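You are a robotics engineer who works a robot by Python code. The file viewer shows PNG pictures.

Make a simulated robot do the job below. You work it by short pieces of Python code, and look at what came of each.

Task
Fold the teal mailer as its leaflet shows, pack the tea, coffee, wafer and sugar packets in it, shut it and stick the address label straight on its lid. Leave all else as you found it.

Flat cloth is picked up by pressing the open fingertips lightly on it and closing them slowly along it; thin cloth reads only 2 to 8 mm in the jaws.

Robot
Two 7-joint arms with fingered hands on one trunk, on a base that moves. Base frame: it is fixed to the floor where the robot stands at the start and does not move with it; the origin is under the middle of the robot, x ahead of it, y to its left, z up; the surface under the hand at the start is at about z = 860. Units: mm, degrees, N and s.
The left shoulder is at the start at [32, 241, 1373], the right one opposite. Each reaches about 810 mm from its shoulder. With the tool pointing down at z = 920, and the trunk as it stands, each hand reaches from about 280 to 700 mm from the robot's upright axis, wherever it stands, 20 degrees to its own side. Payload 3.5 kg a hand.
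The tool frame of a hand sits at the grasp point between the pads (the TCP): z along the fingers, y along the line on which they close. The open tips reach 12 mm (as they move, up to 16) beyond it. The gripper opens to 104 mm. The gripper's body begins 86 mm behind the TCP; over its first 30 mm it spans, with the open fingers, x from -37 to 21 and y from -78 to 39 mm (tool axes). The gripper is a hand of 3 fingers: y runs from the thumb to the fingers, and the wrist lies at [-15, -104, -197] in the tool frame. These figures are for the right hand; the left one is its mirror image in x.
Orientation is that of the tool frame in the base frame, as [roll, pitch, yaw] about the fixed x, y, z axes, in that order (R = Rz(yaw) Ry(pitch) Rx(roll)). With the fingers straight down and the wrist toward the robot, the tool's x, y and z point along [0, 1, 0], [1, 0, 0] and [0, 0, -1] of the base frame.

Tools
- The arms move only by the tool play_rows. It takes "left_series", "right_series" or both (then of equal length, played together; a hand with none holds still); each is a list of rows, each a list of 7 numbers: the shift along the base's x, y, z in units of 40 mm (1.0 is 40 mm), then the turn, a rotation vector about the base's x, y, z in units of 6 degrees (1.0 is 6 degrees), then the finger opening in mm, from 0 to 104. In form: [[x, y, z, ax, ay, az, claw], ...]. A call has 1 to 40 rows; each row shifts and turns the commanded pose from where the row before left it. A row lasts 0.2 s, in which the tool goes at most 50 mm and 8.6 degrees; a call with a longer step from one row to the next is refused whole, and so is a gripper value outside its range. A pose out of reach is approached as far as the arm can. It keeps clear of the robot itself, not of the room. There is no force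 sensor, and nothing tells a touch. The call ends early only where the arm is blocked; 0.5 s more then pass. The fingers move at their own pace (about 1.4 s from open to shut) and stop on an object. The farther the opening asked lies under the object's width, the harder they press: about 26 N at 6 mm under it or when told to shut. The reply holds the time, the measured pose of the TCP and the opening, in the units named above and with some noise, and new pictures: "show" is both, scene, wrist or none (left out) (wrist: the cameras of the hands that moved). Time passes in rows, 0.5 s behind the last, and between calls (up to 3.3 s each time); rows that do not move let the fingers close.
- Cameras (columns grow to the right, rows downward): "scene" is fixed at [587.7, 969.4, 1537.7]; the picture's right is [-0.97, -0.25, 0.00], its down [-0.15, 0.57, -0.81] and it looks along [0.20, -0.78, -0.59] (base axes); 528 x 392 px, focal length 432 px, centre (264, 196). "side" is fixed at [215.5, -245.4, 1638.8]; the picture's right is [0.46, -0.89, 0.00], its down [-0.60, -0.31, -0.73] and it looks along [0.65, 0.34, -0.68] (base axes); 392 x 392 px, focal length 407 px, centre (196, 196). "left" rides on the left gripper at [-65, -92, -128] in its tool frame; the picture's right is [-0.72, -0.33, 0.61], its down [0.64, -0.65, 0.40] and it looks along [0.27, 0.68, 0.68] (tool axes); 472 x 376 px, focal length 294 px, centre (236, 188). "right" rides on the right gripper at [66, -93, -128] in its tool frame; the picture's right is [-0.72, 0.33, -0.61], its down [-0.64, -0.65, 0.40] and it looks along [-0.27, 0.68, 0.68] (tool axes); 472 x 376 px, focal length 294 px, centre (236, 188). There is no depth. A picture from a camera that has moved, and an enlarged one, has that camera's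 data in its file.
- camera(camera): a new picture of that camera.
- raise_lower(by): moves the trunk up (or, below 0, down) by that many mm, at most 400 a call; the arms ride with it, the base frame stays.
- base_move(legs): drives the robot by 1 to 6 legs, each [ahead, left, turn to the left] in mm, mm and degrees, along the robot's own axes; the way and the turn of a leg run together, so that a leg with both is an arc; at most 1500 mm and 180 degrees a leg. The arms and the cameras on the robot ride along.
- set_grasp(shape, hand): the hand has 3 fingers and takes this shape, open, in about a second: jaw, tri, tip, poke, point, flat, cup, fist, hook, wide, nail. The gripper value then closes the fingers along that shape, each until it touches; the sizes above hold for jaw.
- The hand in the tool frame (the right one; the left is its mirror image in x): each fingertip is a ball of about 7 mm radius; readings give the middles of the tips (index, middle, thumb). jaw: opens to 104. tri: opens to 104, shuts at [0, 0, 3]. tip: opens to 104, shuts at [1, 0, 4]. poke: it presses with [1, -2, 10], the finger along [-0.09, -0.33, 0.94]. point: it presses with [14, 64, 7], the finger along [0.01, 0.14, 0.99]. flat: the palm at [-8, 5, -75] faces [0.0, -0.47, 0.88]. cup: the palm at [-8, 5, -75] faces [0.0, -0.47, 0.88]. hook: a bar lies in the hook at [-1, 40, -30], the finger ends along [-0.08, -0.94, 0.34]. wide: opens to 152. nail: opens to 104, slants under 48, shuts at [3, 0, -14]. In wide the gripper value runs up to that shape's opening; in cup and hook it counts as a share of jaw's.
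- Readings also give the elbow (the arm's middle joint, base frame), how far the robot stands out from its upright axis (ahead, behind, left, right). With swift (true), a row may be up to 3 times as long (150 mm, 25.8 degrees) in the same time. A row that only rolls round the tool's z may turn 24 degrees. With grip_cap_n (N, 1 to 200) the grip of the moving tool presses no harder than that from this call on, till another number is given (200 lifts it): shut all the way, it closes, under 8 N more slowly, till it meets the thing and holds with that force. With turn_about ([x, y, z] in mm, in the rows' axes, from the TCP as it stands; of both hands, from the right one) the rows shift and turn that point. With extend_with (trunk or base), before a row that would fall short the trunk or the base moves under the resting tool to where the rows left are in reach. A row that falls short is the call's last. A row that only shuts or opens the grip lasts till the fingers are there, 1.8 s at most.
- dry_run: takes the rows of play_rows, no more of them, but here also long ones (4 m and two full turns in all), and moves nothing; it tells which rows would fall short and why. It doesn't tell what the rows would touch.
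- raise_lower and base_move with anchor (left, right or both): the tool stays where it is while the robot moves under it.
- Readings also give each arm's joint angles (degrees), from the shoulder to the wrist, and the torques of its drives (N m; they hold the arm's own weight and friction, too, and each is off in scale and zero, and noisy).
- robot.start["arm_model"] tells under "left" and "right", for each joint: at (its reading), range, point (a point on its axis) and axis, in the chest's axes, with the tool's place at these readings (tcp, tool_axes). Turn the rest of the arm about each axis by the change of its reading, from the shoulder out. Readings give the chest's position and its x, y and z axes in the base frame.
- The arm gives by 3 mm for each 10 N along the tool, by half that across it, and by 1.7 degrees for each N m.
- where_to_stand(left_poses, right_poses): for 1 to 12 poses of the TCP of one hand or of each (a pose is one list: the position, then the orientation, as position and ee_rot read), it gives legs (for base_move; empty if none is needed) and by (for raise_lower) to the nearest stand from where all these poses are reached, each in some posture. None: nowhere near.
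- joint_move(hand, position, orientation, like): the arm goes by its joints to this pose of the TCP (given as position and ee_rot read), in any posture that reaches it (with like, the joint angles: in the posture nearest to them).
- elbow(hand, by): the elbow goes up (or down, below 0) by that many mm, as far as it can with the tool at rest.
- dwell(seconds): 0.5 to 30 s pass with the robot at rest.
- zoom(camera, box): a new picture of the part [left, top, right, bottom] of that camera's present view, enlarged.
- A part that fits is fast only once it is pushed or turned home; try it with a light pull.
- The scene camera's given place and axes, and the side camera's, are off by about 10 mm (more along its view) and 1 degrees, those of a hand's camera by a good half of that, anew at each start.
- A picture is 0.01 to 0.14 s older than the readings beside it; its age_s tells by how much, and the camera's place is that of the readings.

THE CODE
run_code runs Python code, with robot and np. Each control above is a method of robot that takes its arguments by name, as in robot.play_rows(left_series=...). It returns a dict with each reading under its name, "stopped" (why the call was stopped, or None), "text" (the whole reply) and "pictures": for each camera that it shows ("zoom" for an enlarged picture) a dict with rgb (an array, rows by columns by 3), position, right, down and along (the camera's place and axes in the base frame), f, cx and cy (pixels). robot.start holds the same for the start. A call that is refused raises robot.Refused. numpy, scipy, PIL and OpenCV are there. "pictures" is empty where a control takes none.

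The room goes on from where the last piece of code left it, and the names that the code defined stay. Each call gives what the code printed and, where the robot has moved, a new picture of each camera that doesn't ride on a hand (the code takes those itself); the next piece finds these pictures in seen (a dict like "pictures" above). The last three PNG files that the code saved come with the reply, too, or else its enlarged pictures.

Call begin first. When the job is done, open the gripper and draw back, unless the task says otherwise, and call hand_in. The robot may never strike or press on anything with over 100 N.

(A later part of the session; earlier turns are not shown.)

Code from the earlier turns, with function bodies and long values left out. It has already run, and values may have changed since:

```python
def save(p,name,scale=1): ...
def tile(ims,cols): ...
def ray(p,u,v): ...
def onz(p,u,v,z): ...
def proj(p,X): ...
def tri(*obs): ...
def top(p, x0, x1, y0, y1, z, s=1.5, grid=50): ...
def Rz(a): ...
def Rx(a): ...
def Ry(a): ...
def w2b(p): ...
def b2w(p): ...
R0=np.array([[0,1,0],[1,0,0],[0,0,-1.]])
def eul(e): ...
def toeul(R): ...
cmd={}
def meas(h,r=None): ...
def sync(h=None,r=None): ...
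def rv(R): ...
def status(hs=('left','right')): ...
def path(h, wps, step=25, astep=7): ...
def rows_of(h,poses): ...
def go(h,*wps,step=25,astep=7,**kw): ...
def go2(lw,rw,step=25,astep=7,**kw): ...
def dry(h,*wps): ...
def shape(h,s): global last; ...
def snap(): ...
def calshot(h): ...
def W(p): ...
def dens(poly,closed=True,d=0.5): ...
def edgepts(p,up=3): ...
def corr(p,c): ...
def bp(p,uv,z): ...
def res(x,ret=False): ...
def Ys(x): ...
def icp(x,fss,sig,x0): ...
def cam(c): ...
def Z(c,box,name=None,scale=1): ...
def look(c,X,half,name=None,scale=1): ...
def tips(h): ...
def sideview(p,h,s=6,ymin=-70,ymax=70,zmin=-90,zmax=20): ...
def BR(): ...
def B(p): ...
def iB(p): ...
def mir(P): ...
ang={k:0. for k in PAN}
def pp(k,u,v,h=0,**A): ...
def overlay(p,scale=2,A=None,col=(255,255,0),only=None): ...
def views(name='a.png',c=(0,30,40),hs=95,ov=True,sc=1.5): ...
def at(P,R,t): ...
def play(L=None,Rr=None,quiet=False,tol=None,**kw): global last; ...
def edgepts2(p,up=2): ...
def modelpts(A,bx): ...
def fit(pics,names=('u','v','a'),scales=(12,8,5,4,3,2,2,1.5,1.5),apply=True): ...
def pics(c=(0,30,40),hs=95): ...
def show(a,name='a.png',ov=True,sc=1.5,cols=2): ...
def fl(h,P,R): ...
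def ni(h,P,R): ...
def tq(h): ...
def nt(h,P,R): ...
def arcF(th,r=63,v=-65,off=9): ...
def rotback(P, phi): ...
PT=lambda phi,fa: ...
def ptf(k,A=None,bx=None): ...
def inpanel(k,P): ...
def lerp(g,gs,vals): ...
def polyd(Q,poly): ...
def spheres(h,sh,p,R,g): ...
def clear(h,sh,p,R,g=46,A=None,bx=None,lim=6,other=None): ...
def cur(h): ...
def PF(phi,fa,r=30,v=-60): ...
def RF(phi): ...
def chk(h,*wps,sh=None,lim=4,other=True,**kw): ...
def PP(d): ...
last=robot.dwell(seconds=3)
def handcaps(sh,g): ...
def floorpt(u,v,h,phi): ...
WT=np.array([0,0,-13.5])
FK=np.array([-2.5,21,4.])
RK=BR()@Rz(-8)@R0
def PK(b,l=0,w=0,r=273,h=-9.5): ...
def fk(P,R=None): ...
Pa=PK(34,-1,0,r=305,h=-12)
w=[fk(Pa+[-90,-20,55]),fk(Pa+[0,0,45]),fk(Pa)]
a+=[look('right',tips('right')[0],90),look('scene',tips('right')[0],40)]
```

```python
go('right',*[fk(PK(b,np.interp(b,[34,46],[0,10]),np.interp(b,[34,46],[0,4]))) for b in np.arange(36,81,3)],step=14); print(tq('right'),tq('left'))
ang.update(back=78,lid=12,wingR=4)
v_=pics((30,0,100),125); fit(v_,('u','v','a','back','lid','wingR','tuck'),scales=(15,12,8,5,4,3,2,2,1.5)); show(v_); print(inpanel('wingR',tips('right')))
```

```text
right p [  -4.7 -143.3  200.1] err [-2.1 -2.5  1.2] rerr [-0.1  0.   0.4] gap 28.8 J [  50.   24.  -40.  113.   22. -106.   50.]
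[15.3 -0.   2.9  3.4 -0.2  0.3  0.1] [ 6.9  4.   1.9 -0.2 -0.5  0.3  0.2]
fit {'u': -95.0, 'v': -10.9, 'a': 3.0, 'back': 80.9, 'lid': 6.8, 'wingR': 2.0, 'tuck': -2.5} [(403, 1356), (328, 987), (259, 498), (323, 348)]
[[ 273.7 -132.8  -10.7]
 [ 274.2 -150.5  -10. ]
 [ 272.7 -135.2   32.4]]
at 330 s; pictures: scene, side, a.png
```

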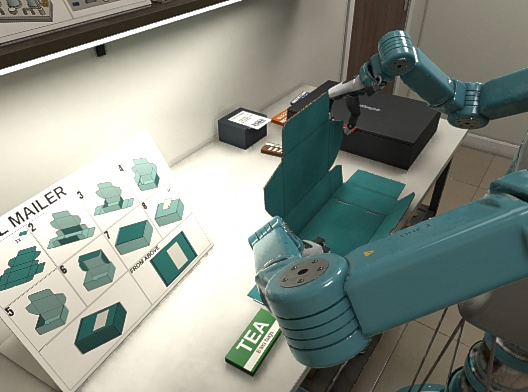

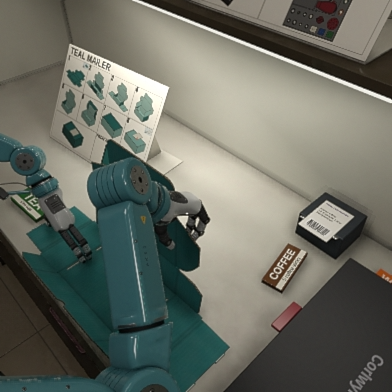

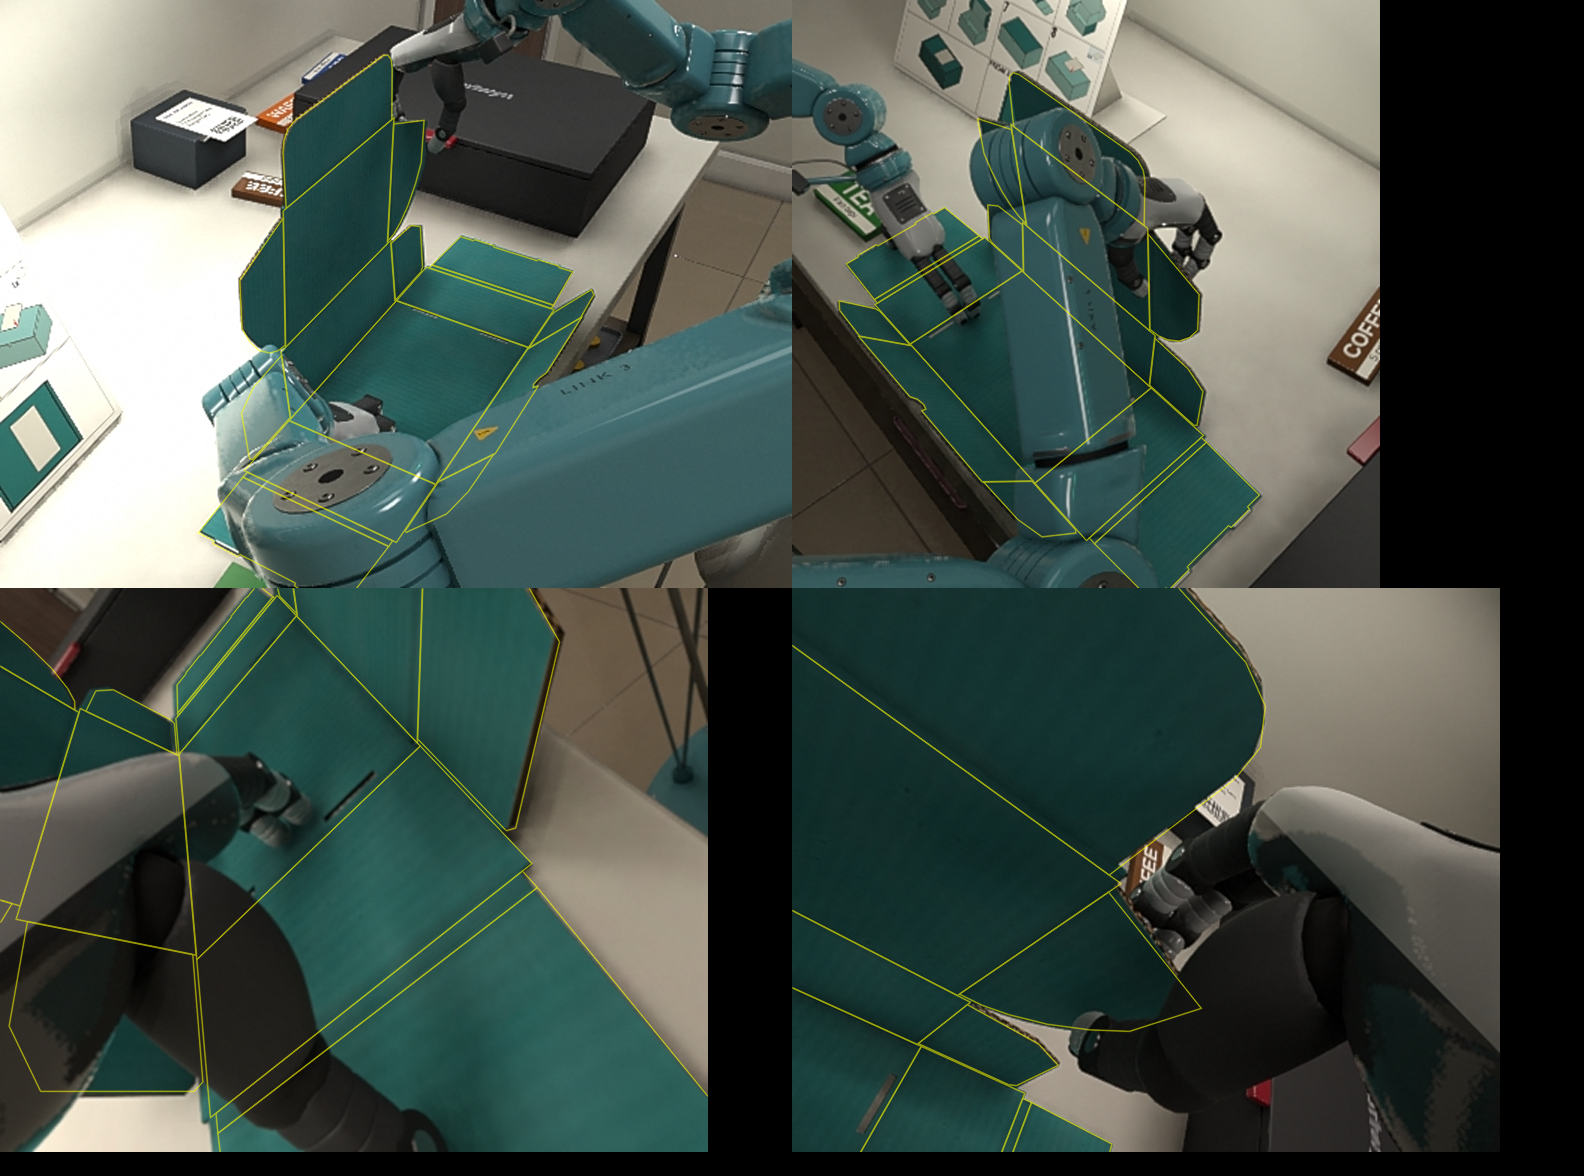

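```python
go('right',*[fk(PK(b,7,2)) for b in np.arange(86,117,3)],step=14); print(tq('right'),tq('left'))
last=robot.dwell(seconds=2)
ang.update(back=116,lid=7)
v_=pics((0,0,100),125); fit(v_,('u','v','a','back','lid'),scales=(8,5,4,3,2,2,1.5)); show(v_,'a.png')
go('right',*[fk(PK(b,np.interp(b,[85,116],[0,7]),0)) for b in np.arange(112,82,-3)],step=14)
last=robot.dwell(seconds=4)
ang.update(back=88,lid=0,wingR=0,tuck=0)
v_=pics((0,0,100),125); fit(v_,('back','lid'),scales=(8,5,4,3,2,2,1.5)); show(v_,'b.png'); print(inpanel('wingR',tips('right')))
```

```text
right p [-122.1 -146.2  179.1] err [-0.3 -0.8  0.3] rerr [-0.1  0.   0.3] gap 28.9 J [  44.   34.  -49.  139.   24. -115.   67.]
[10.3  1.1  2.7  2.8 -0.2  0.2  0. ] [ 6.9  3.8  1.8 -0.8 -0.6  0.2  0.2]
fit {'u': -94.9, 'v': -11.7, 'a': 3.0, 'back': 115.9, 'lid': 7.5} [(344, 1306), (294, 1019), (214, 378), (101, 103)]
right p [  -6.7 -141.5  200.5] err [-2.2 -1.7  1.1] rerr [-0.1  0.1  0.4] gap 28.8 J [  59.   31.  -52.  113.   31. -102.   60.]
fit {'back': 85.2, 'lid': 1.7} [(417, 1243), (335, 1084), (269, 501), (252, 326)]
[[ 274.1 -129.9  -15.1]
 [ 274.3 -147.6  -12.1]
 [ 272.9 -130.5   28.9]]
at 342 s; pictures: scene, side, a.png, b.png
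```

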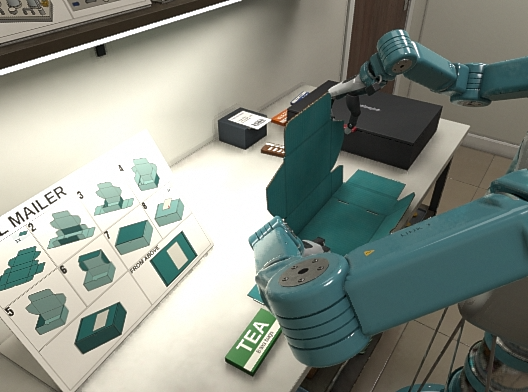

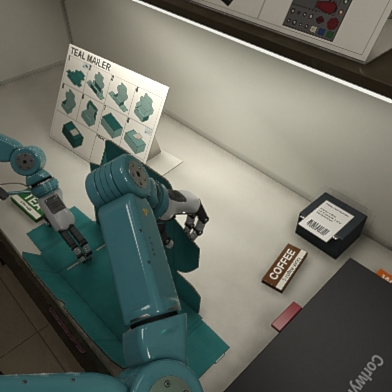

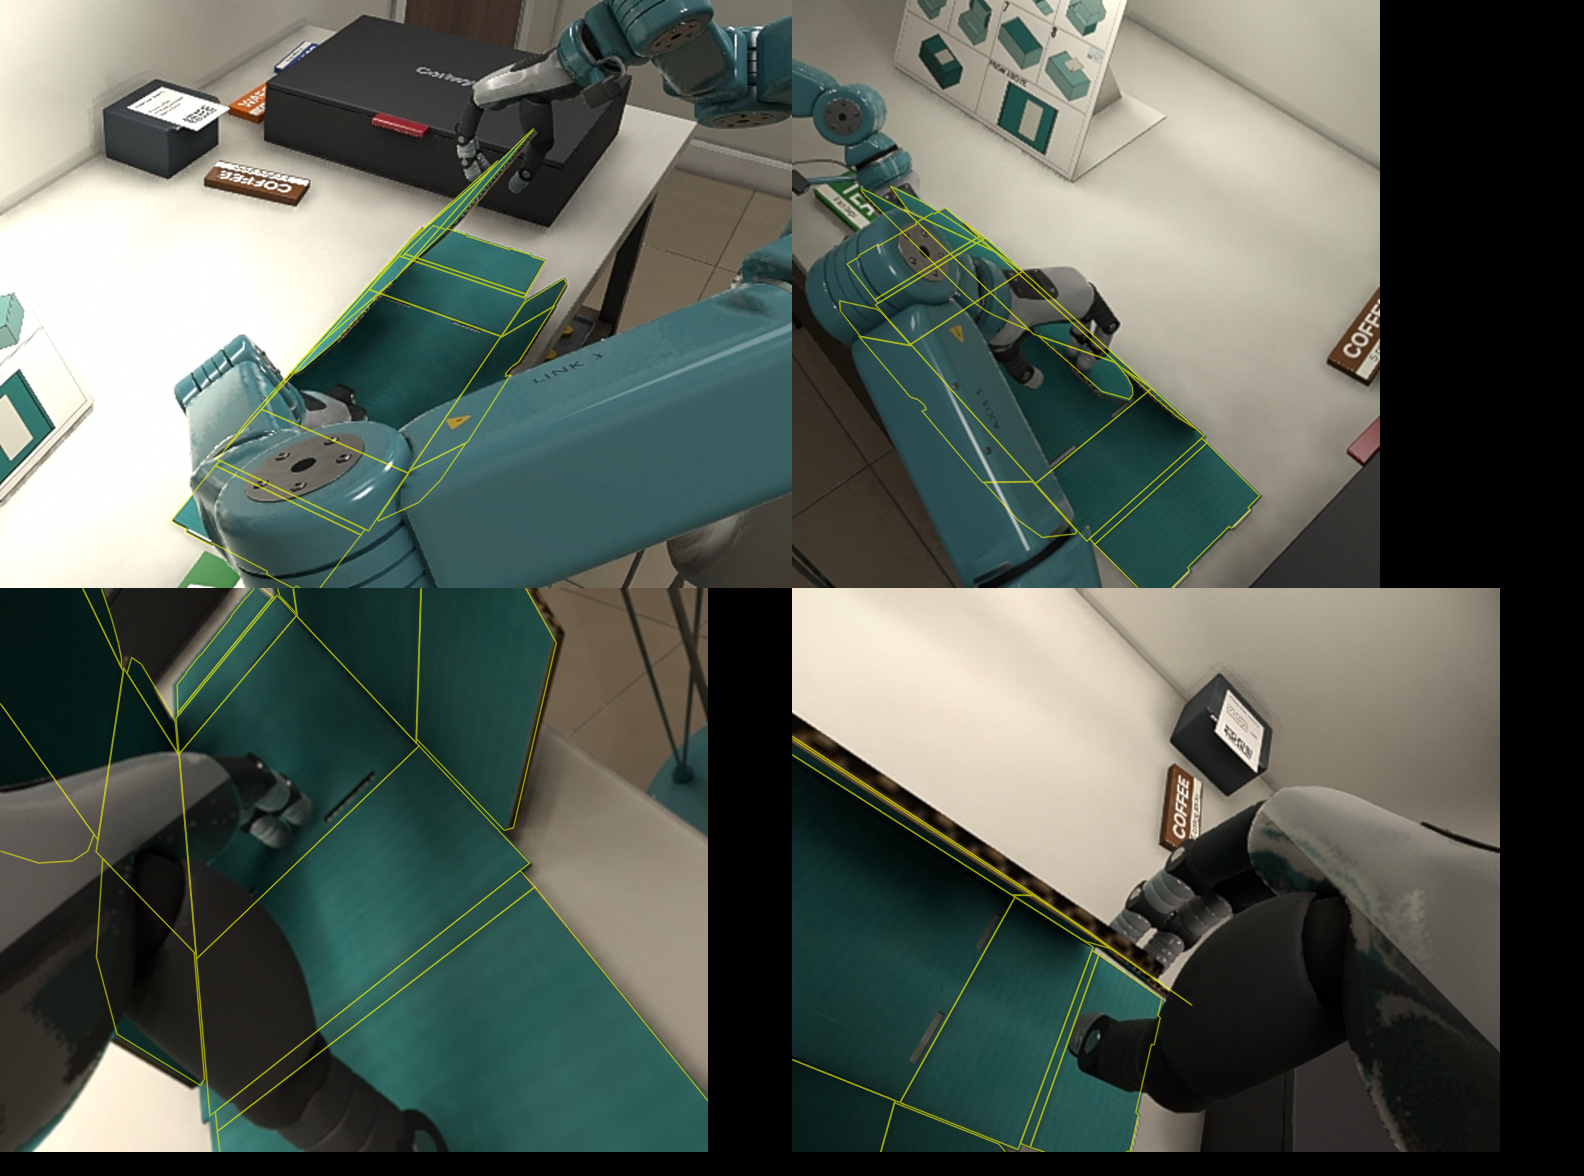

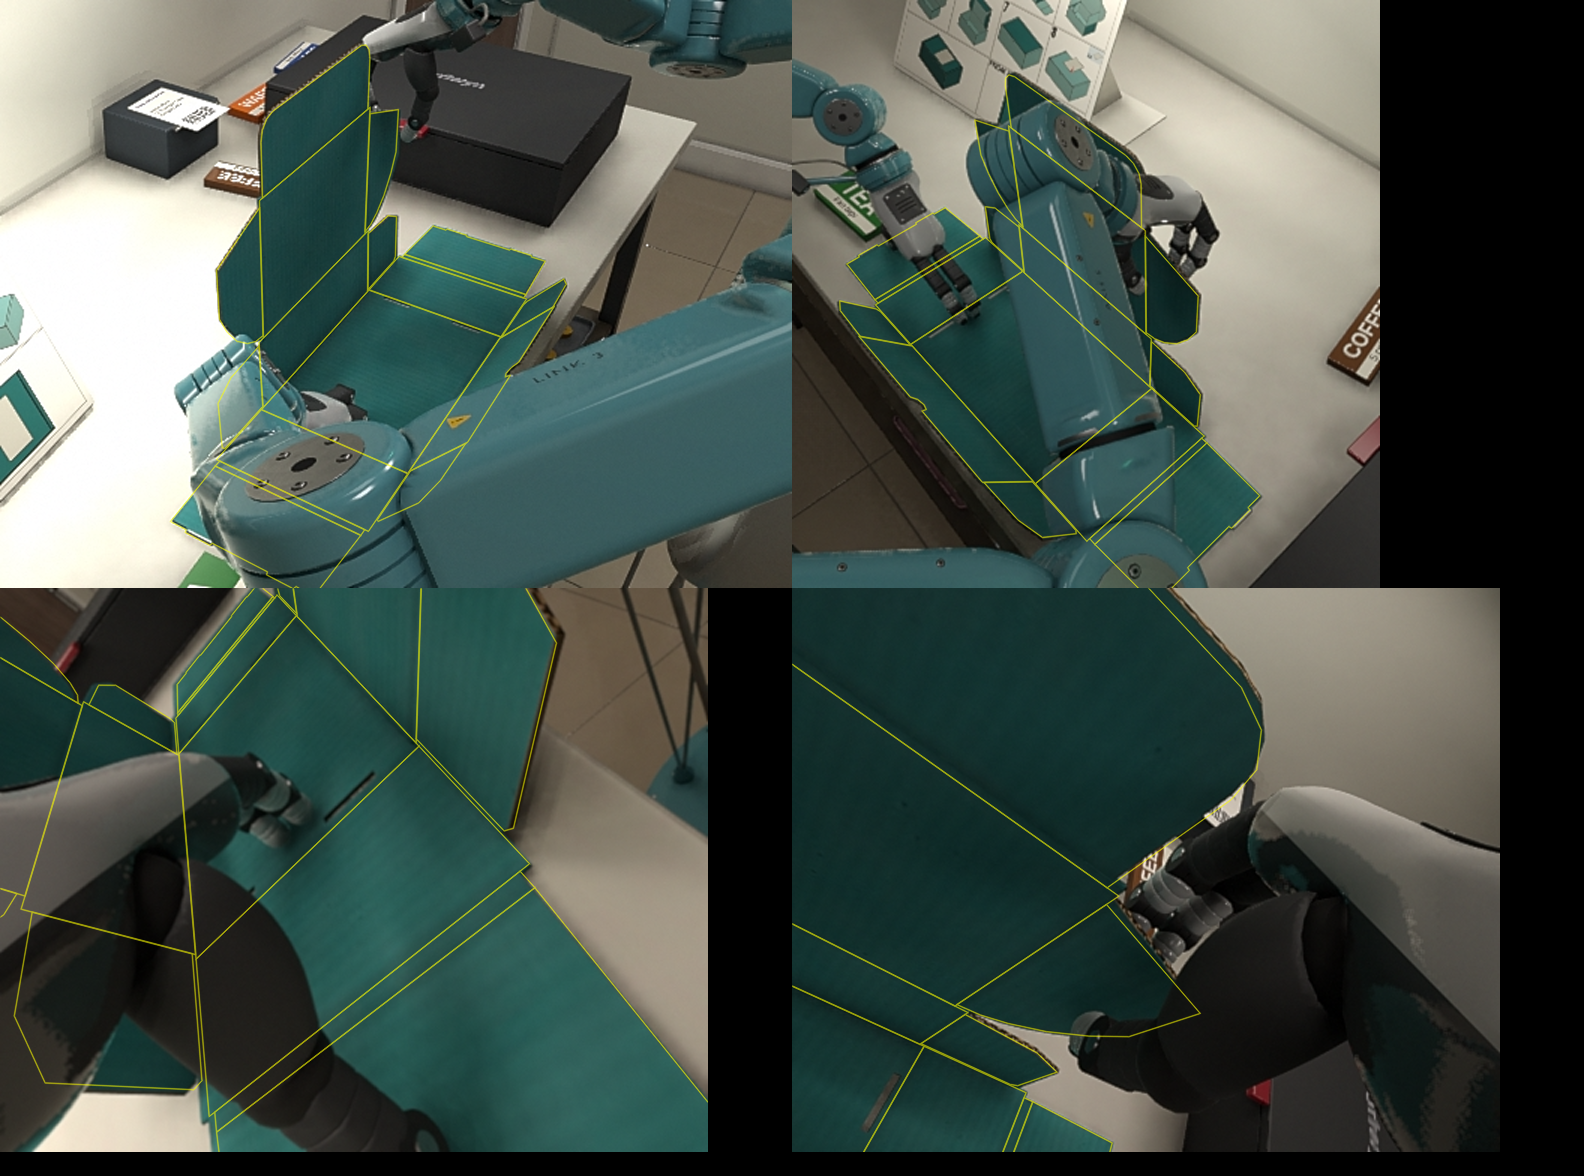

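```python
go('right',fk(PK(81,0,0)),step=8)
last=robot.dwell(seconds=8)
v_=pics((0,0,100),125); fit(v_,('back','lid'),scales=(8,5,4,3,2,2,1.5)); print(inpanel('wingR',tips('right')))
show([look('right',tips('right')[0],90),v_[0]])
```

```text
right p [   7.9 -140.7  199.3] err [-1.  -1.6  2.2] rerr [-0.1  0.1  0.4] gap 28.8 J [  60.   30.  -52.  110.   31. -100.   59.]
fit {'back': 82.8, 'lid': -0.1} [(429, 1234), (355, 1146), (211, 486), (320, 365)]
[[ 274.5 -130.7  -15.6]
 [ 274.5 -148.3  -12.6]
 [ 270.1 -131.3   28.2]]
at 350 s; pictures: scene, side, a.png
```

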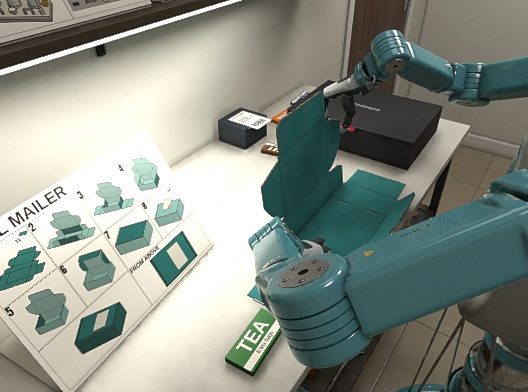

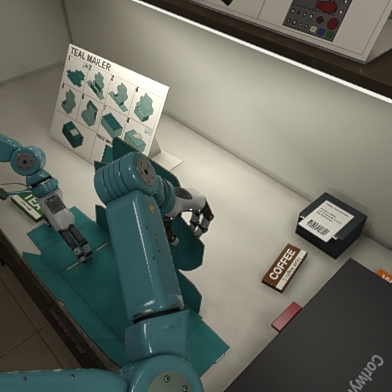

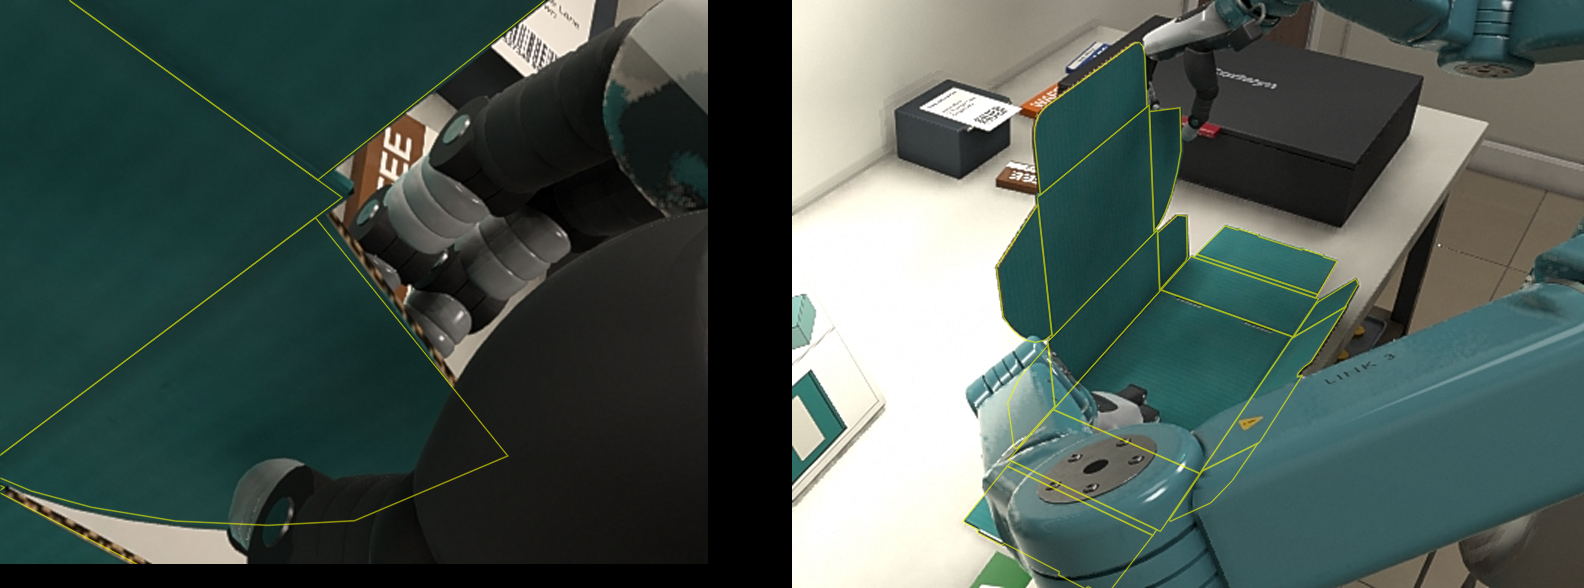

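```python
go('right',fk(PK(75,0,0)),step=8)
last=robot.dwell(seconds=5)
v_=pics((0,0,100),125); fit(v_,('back','lid'),scales=(8,5,4,3,2,2,1.5)); print(inpanel('wingR',tips('right')))
last=robot.dwell(seconds=20)
v_=pics((0,0,100),125); fit(v_,('back','lid','front'),scales=(8,5,4,3,2,2,1.5)); print(inpanel('wingR',tips('right')))
for b in (116,122,128):
    R=BR()@Rz(-8)@Ry(-15)@R0
    print(b,clear('right','jaw',*fk(PK(b,7,2),R),A={'back':b,'lid':7,'wingR':2},other=cur('left'),lim=15),{k:v for k,v in clear(*cur('left'),A={'back':b,'lid':7},lim=25).items() if 'tip' not in k and ('wing' in k or 'lid' in k or 'tuck' in k or 'be' in k)})
print(dry('right',fk(PK(100,7,2)),fk(PK(116,7,2),R),fk(PK(128,7,2),R)))
```

```text
right p [  28.6 -141.4  194.1] err [-0.  -3.3  2.2] rerr [-0.1  0.1  0.4] gap 28.8 J [ 60.  28. -52. 104.  31. -97.  56.]
fit {'back': 81.8, 'lid': 1.6} [(396, 1229), (312, 1073), (226, 525), (256, 291)]
[[ 271.5 -132.7  -36.7]
 [ 271.5 -150.3  -33.8]
 [ 267.6 -133.3    7.1]]
fit {'back': 81.7, 'lid': 1.7, 'front': 52.9} [(380, 1240), (325, 1110), (213, 501), (264, 299)]
[[ 271.6 -132.5  -36.5]
 [ 271.6 -150.1  -33.5]
 [ 267.6 -133.1    7.3]]
116 {'thumb/tuck': 8, 'body/tuck': 15, 'middletip/wingR': 0, 'indextip/wingR': 2} {'body/wingL': 17}
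122 {'thumb/tuck': 6, 'middletip/wingR': 0, 'indextip/wingR': 2} {'body/wingL': 8}
128 {'thumb/tuck': 6, 'middletip/wingR': 0, 'indextip/wingR': 2} {'body/beL': 20, 'body/wingL': 0, 'middle/wingL': 16}
right hand would fall short: row 2, 3 (row 2: joint 4 at its end (1 is at the shoulder); short by 8.0 mm and 2.0 degrees; the last pose is in reach with the trunk moved by 50.0 mm; with extend_with the robot looks for a place from which the rows are in reach)
right fingertips at the last pose, as now bent (base frame): [[524.0, 57.0, 1013.0], [516.0, 40.0, 1013.0], [484.0, 69.0, 1003.0]]
at 377 s; pictures: scene, side, 434_zoom.png, 438_zoom.png, 439_zoom.png
```

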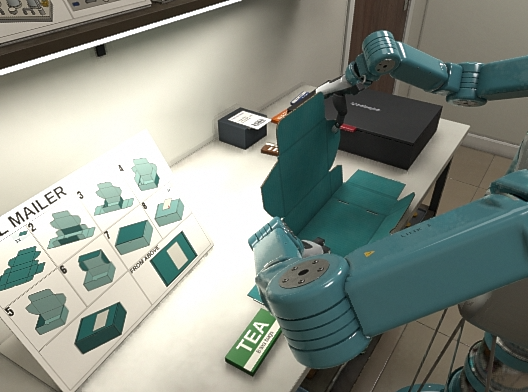

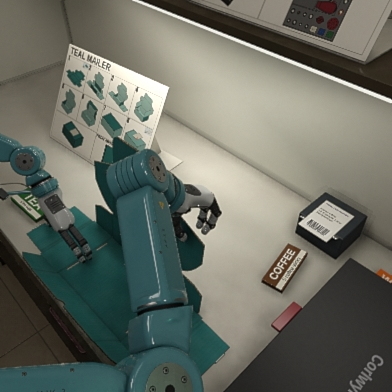

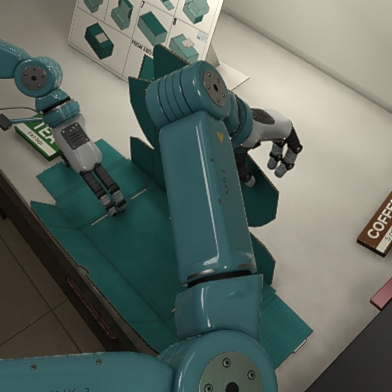

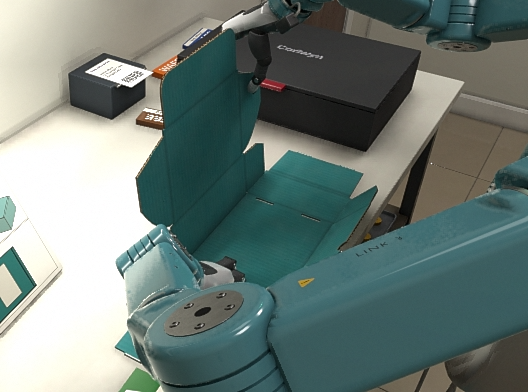

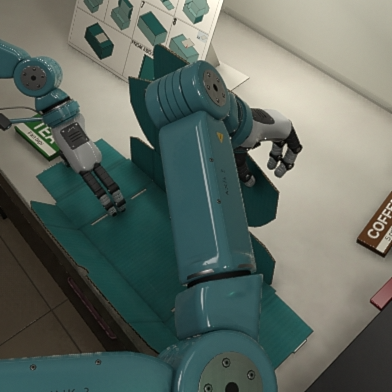

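```python
go('right',fk(PK(79,0,0)),quiet=True)
pl=cmd['left'][0].copy()
go('left',(pl+[0,0,16],),step=8,quiet=True)
last=robot.base_move(legs=[[-70,0,0]],anchor='both'); status(); sync(); print(b2w([*last['robot x, y, heading'][:2],860]),last['robot x, y, heading'])
RL=BR()@Rz(-90)@R0
go('left',(at(floorpt(-22,192,16,0),RL,WT),RL,152),(at(floorpt(-22,192,1,0),RL,WT),RL),step=5); print(iB(tips('left')),tq('left'))
RK2=BR()@Rz(-8)@Ry(-8)@R0
print(dry('right',fk(PK(100,7,2)),fk(PK(116,7,2),RK2),fk(PK(125,7,2),RK2)))
v_=pics((0,0,100),125); fit(v_,('u','v','a','back','lid'),scales=(8,5,4,3,2,2,1.5)); print(inpanel('wingR',tips('right')))
```

```text
left p [-115.3  169.8    4.8] err [ 3.4 -2.6 -0.2] rerr [-0.2 -0.1 -0.3] gap 151.7 J [ 69.  40. -92.  76. 112. -48. -69.]
right p [  15.2 -142.2  197.7] err [-0.3 -3.5  2.1] rerr [-0.2  0.1  0.2] gap 28.8 J [ 66.  24. -52.  88.  31. -90.  50.]
[-582.7   -1.     0. ] [162.1, 355.5, -20.5]
left p [-125.6  178.3   -4.7] err [ 1.2 -0.6  6.3] rerr [-0.7 -0.2  0. ] gap 151.8 J [ 66.  42. -91.  77. 112. -47. -72.]
[[-26.9 108.8  10.6]
 [-10.4 107.2  10.7]
 [-21.2 274.9  10.5]] [ 7.9  3.2  2.7  0.4 -0.1  0.4  0.1]
every row is in reach
right fingertips at the last pose, as now bent (base frame): [[534.0, 55.0, 1019.0], [525.0, 38.0, 1019.0], [492.0, 68.0, 1014.0]]
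fit {'u': -94.6, 'v': -12.3, 'a': 3.0, 'back': 82.3, 'lid': 0.4} [(481, 1286), (422, 1124), (231, 572), (342, 362)]
[[ 273.9 -131.5  -21.9]
 [ 273.8 -149.1  -18.9]
 [ 269.5 -132.1   21.9]]
at 382 s; pictures: scene, side, 449_zoom.png, 450_zoom.png
```

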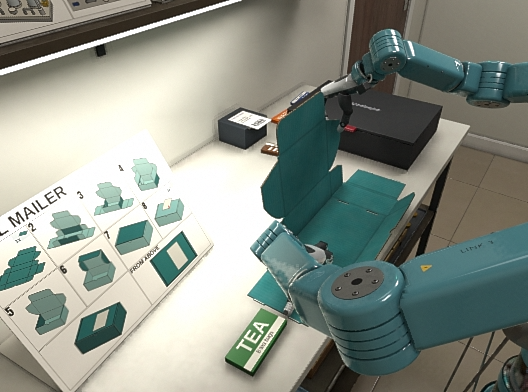

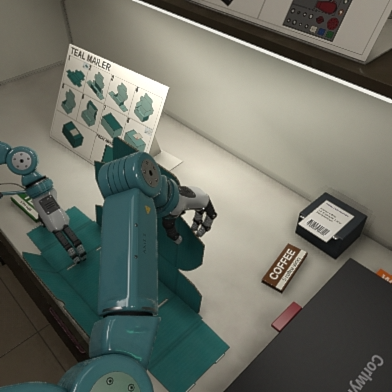

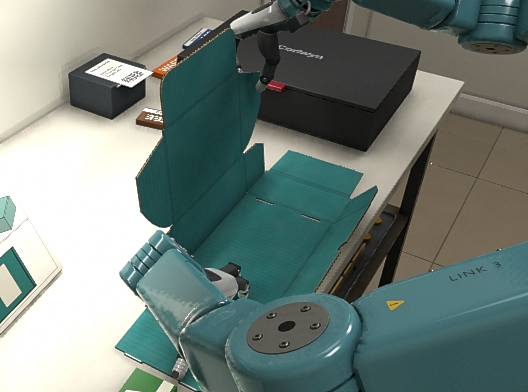

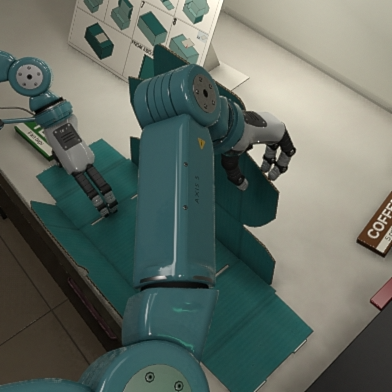

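```python
go('right',*[fk(PK(b,np.interp(b,[82,116],[0,7]),2),RK if b<100 else RK2) for b in np.arange(82,125,3)],step=14)
last=robot.dwell(seconds=2)
ang.update(back=124,lid=7)
v_=pics((0,0,100),125); fit(v_,('back','lid'),scales=(8,5,4,3,2,2,1.5))
go('right',*[fk(PK(b,np.interp(b,[85,124],[0,7]),0),RK if b<100 else RK2) for b in np.arange(120,83,-3)],step=14)
last=robot.dwell(seconds=2)
ang.update(back=88,lid=0,wingR=0,tuck=0)
v_=pics((0,0,100),125); fit(v_,('u','v','a','back','lid'),scales=(8,5,4,3,2,2,1.5)); show(v_,'a.png'); print(inpanel('wingR',tips('right')))
```

```text
right p [-144.3 -147.2  162.7] err [0.9 0.7 1.2] rerr [ 0.1 -0.  -0.2] gap 28.8 J [  47.   37.  -58.  133.   16. -102.   70.]
fit {'back': 125.4, 'lid': 4.3} [(399, 1359), (356, 1126), (243, 468), (82, 91)]
right p [  -4.1 -139.8  199.9] err [-3.2  0.5  1. ] rerr [-0.1  0.1  0.2] gap 28.7 J [ 64.  25. -51.  94.  31. -93.  52.]
fit {'u': -94.5, 'v': -12.7, 'a': 2.9, 'back': 92.8, 'lid': -6.3} [(334, 1272), (319, 1075), (248, 551), (149, 287)]
[[ 273.5 -128.   -25.1]
 [ 273.4 -146.3  -22.3]
 [ 271.8 -128.6   18.9]]
at 393 s; pictures: scene, side, a.png
```

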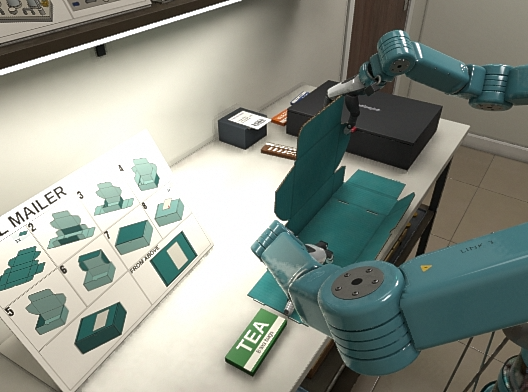

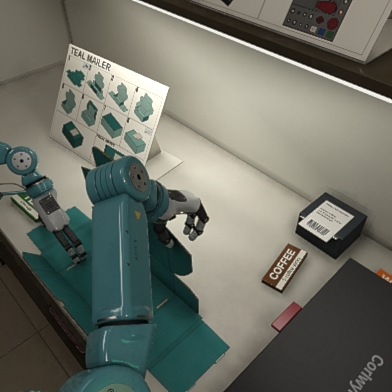

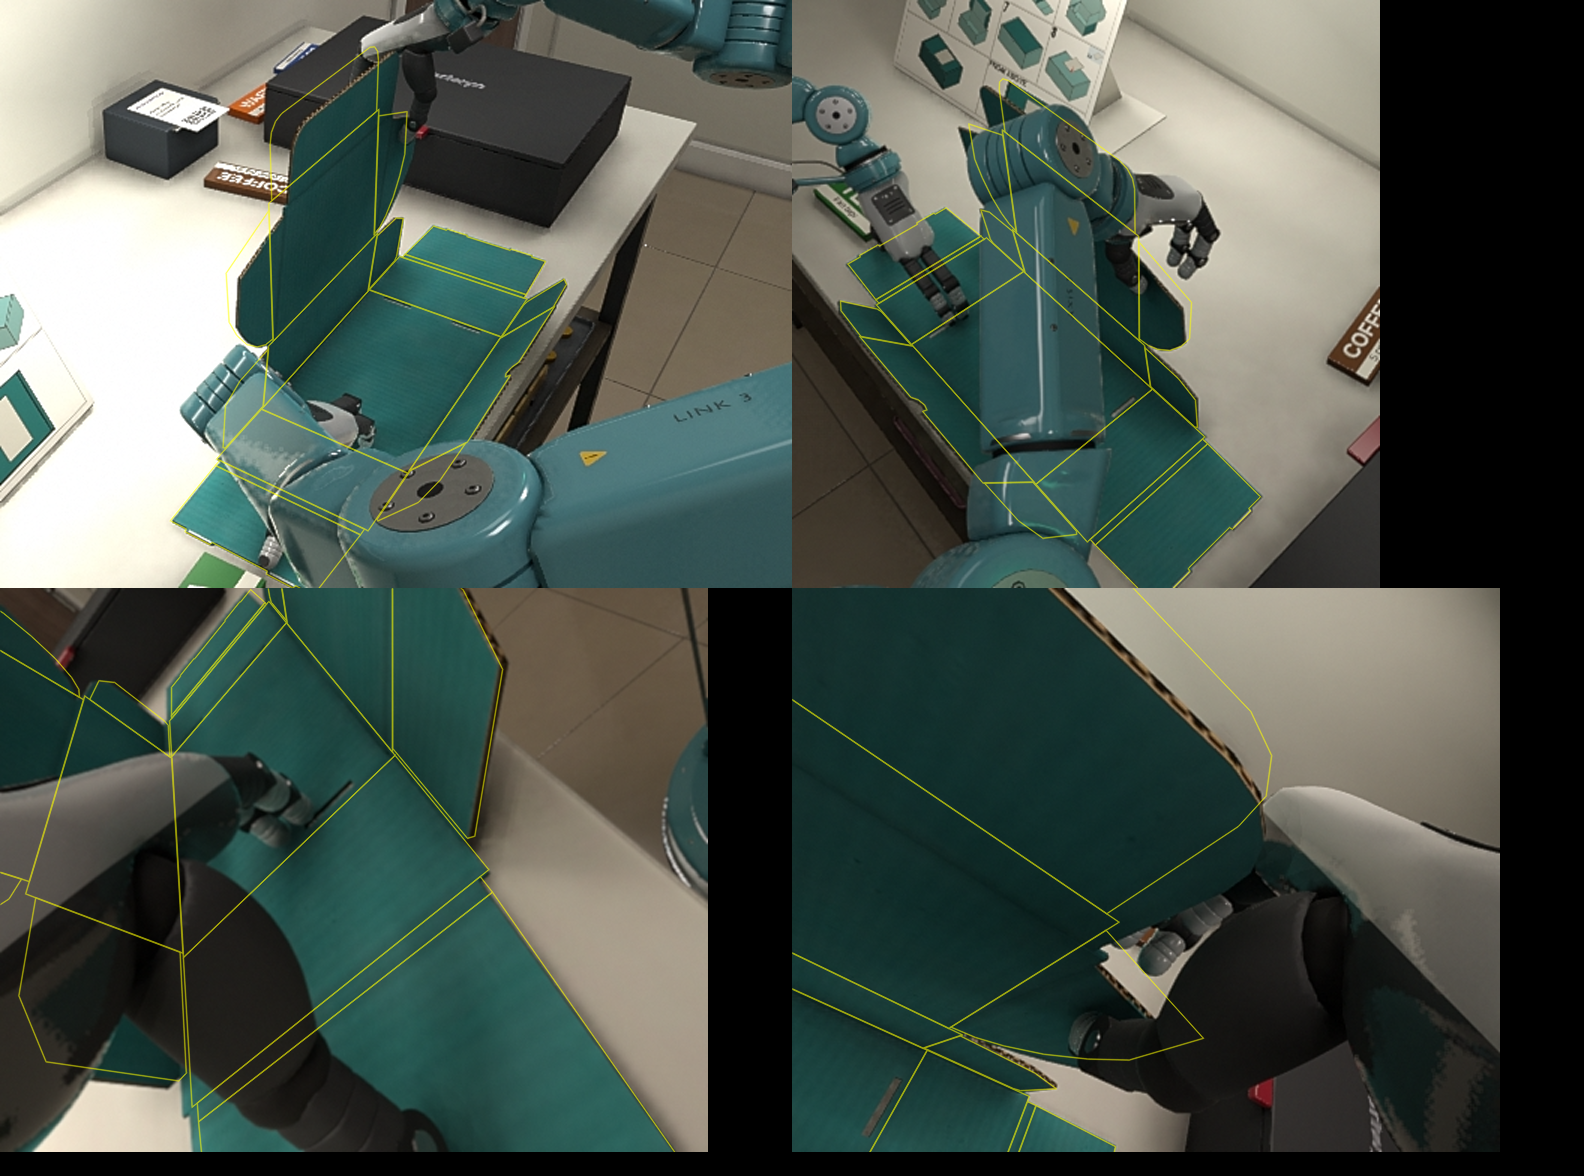

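```python
go('right',fk(PK(90,0,0)),step=8)
last=robot.dwell(seconds=3)
ang.update(back=93,lid=0)
v_=pics((0,0,100),125); fit(v_,('back','lid','tuck'),scales=(12,8,5,4,3,2,2,1.5)); show(v_,'a.png'); print(inpanel('wingR',tips('right')))
```

```text
right p [ -22.6 -140.9  202.8] err [-1.1  1.   1.8] rerr [-0.  -0.   0.2] gap 28.7 J [ 63.  27. -52. 100.  32. -95.  55.]
fit {'back': 92.9, 'lid': -0.1, 'tuck': 0.0} [(481, 1282), (327, 1066), (226, 552), (213, 265)]
[[ 273.7 -127.9  -19.8]
 [ 273.9 -146.2  -17. ]
 [ 276.9 -128.6   24. ]]
at 397 s; pictures: scene, side, a.png
```

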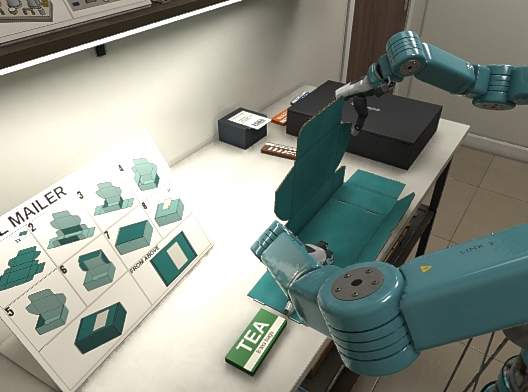

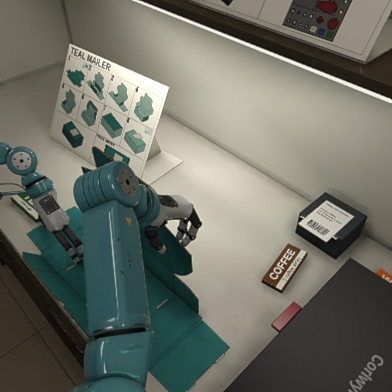

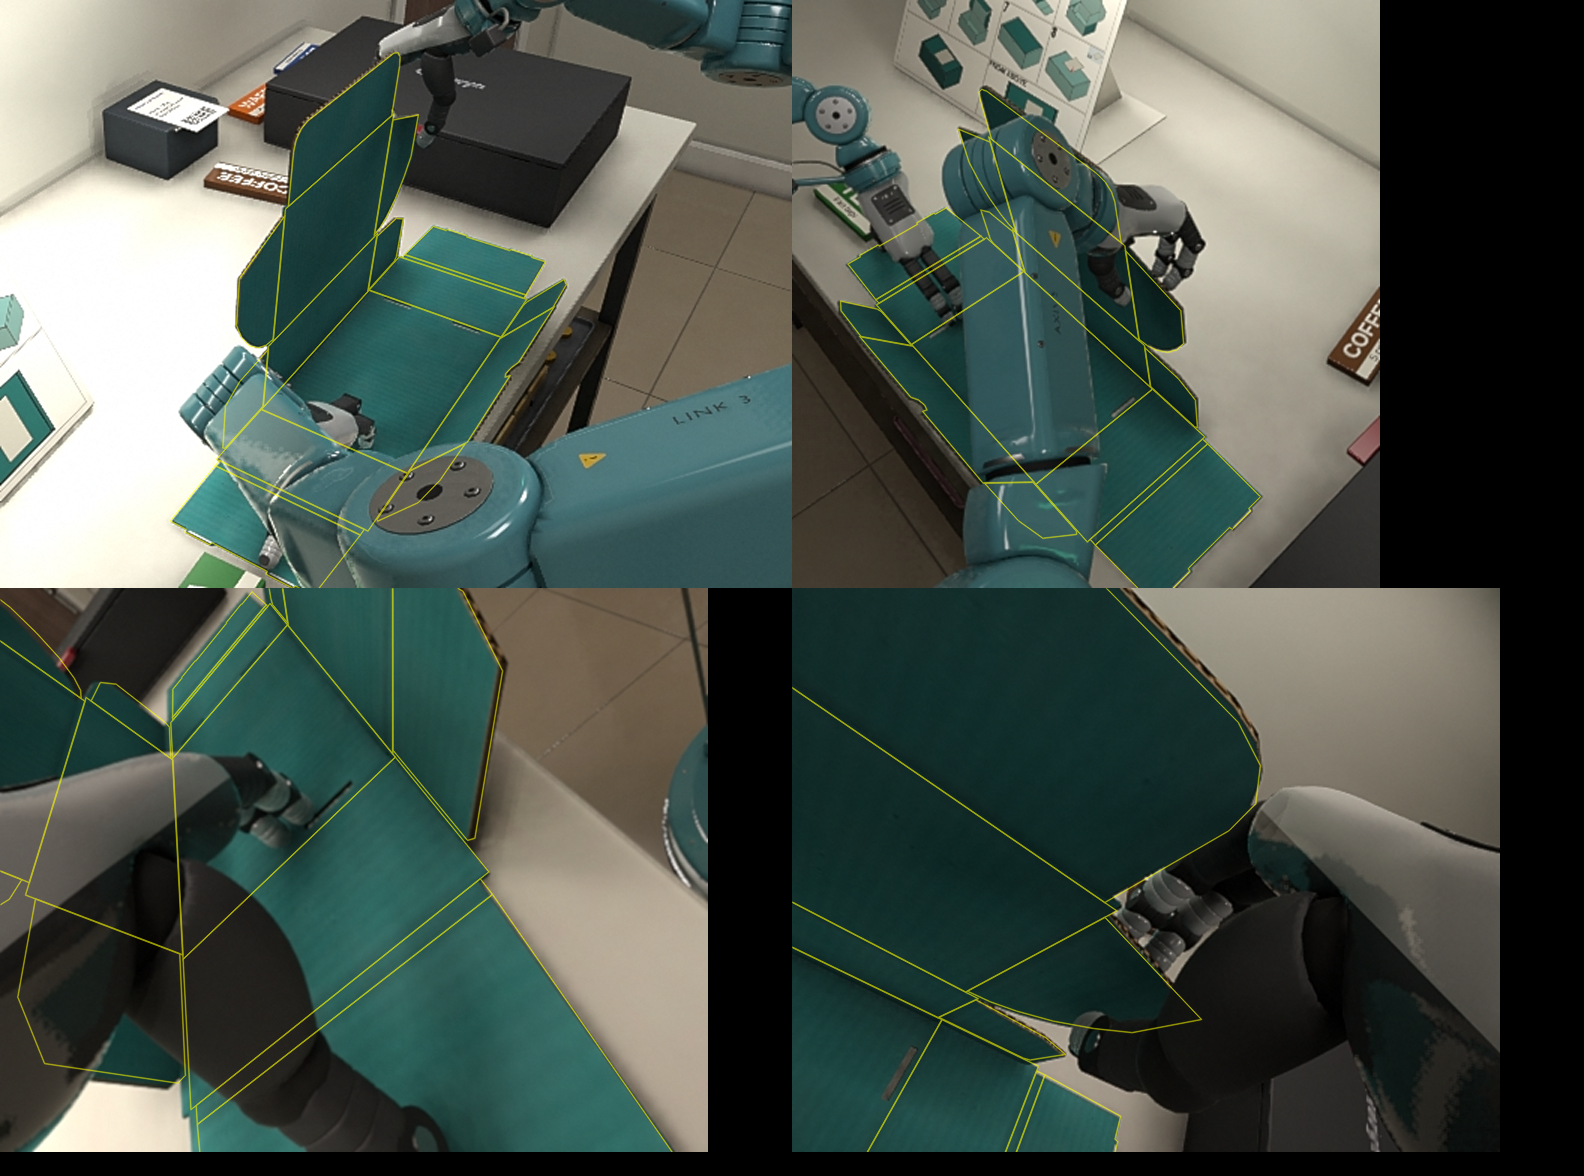

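```python
def unfold(bt):
    bs=list(np.arange(ang['back'],bt,-3))+[bt]
    go('right',*[fk(PK(b,-np.interp(ang['back']-b,[0,30],[0,6]),0,r=270,h=-33)) for b in bs],step=14,quiet=True)
    last=robot.dwell(seconds=1)
    b0=ang['back']; ang.update(back=bt,lid=-4); v_=pics((0,0,100),125); fit(v_,('back','lid'),scales=(12,8,5,4,3,2,2,1.5))
    go('right',*[fk(PK(b,0,0,h=-21)) for b in list(np.arange(bt,b0-3,3))+[b0-2]],step=14,quiet=True)
    robot.dwell(seconds=2)
    ang.update(back=b0-2,lid=0); v_=pics((0,0,100),125); fit(v_,('back','lid'),scales=(12,8,5,4,3,2,2,1.5)); print(inpanel('wingR',tips('right'))[:,2]); return v_
v_=unfold(68); show(v_)
```

```text
fit {'back': 66.2, 'lid': -1.3} [(446, 1338), (515, 1328), (277, 595), (264, 272)]
fit {'back': 88.9, 'lid': -0.2} [(461, 1274), (383, 1062), (274, 563), (289, 360)]
[-15.2 -12.4  29.9]
at 405 s; pictures: scene, side, a.png
```

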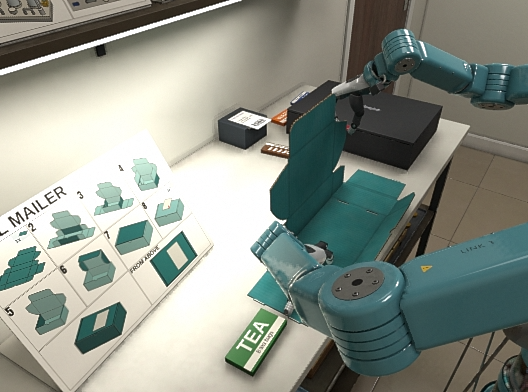

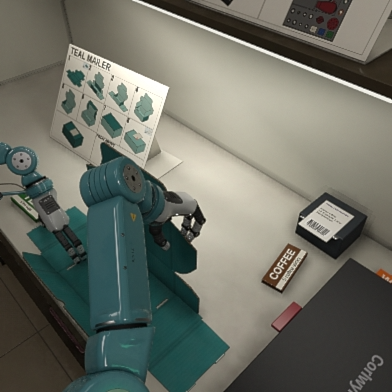

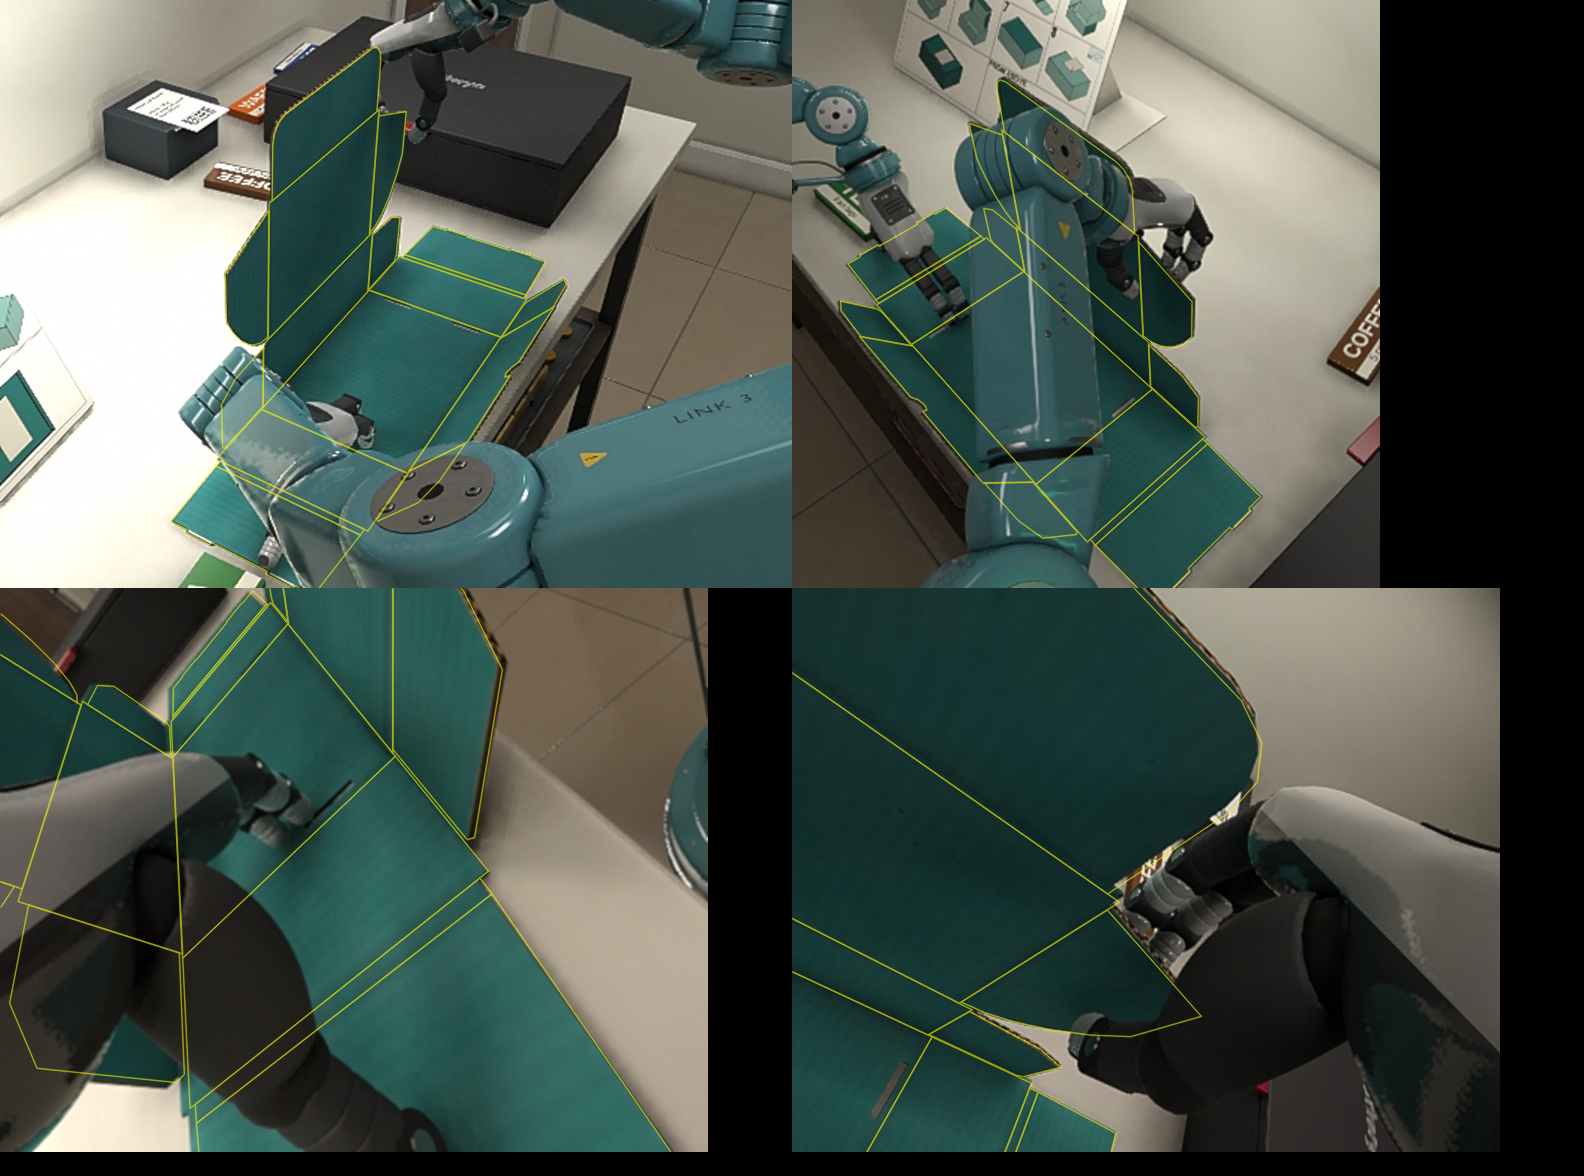

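```python
go('right',fk(PK(87,0,0,h=-21)),fk(PK(87,0,0,h=-21)+[0,-10,35]),fk(PK(87,0,0,h=-21)+[-20,-70,35]),([-130,-230,170],Rz(10)@R0),step=20)
v_=pics((0,0,100),125); fit(v_,('u','v','a','back','lid','front'),scales=(12,8,5,4,3,2,2,1.5)); show(v_)
```

```text
right p [-130.4 -227.2  172.1] err [-0.4  2.8  2.1] rerr [ 0.1  0.  -0.1] gap 29.2 J [ 44.  55. -42. 127.  43. -82.  46.]
fit {'u': -94.5, 'v': -13.8, 'a': 2.9, 'back': 88.9, 'lid': -0.6, 'front': 52.9} [(448, 1295), (496, 1234), (221, 499), (466, 474)]
at 409 s; pictures: scene, side, a.png
```

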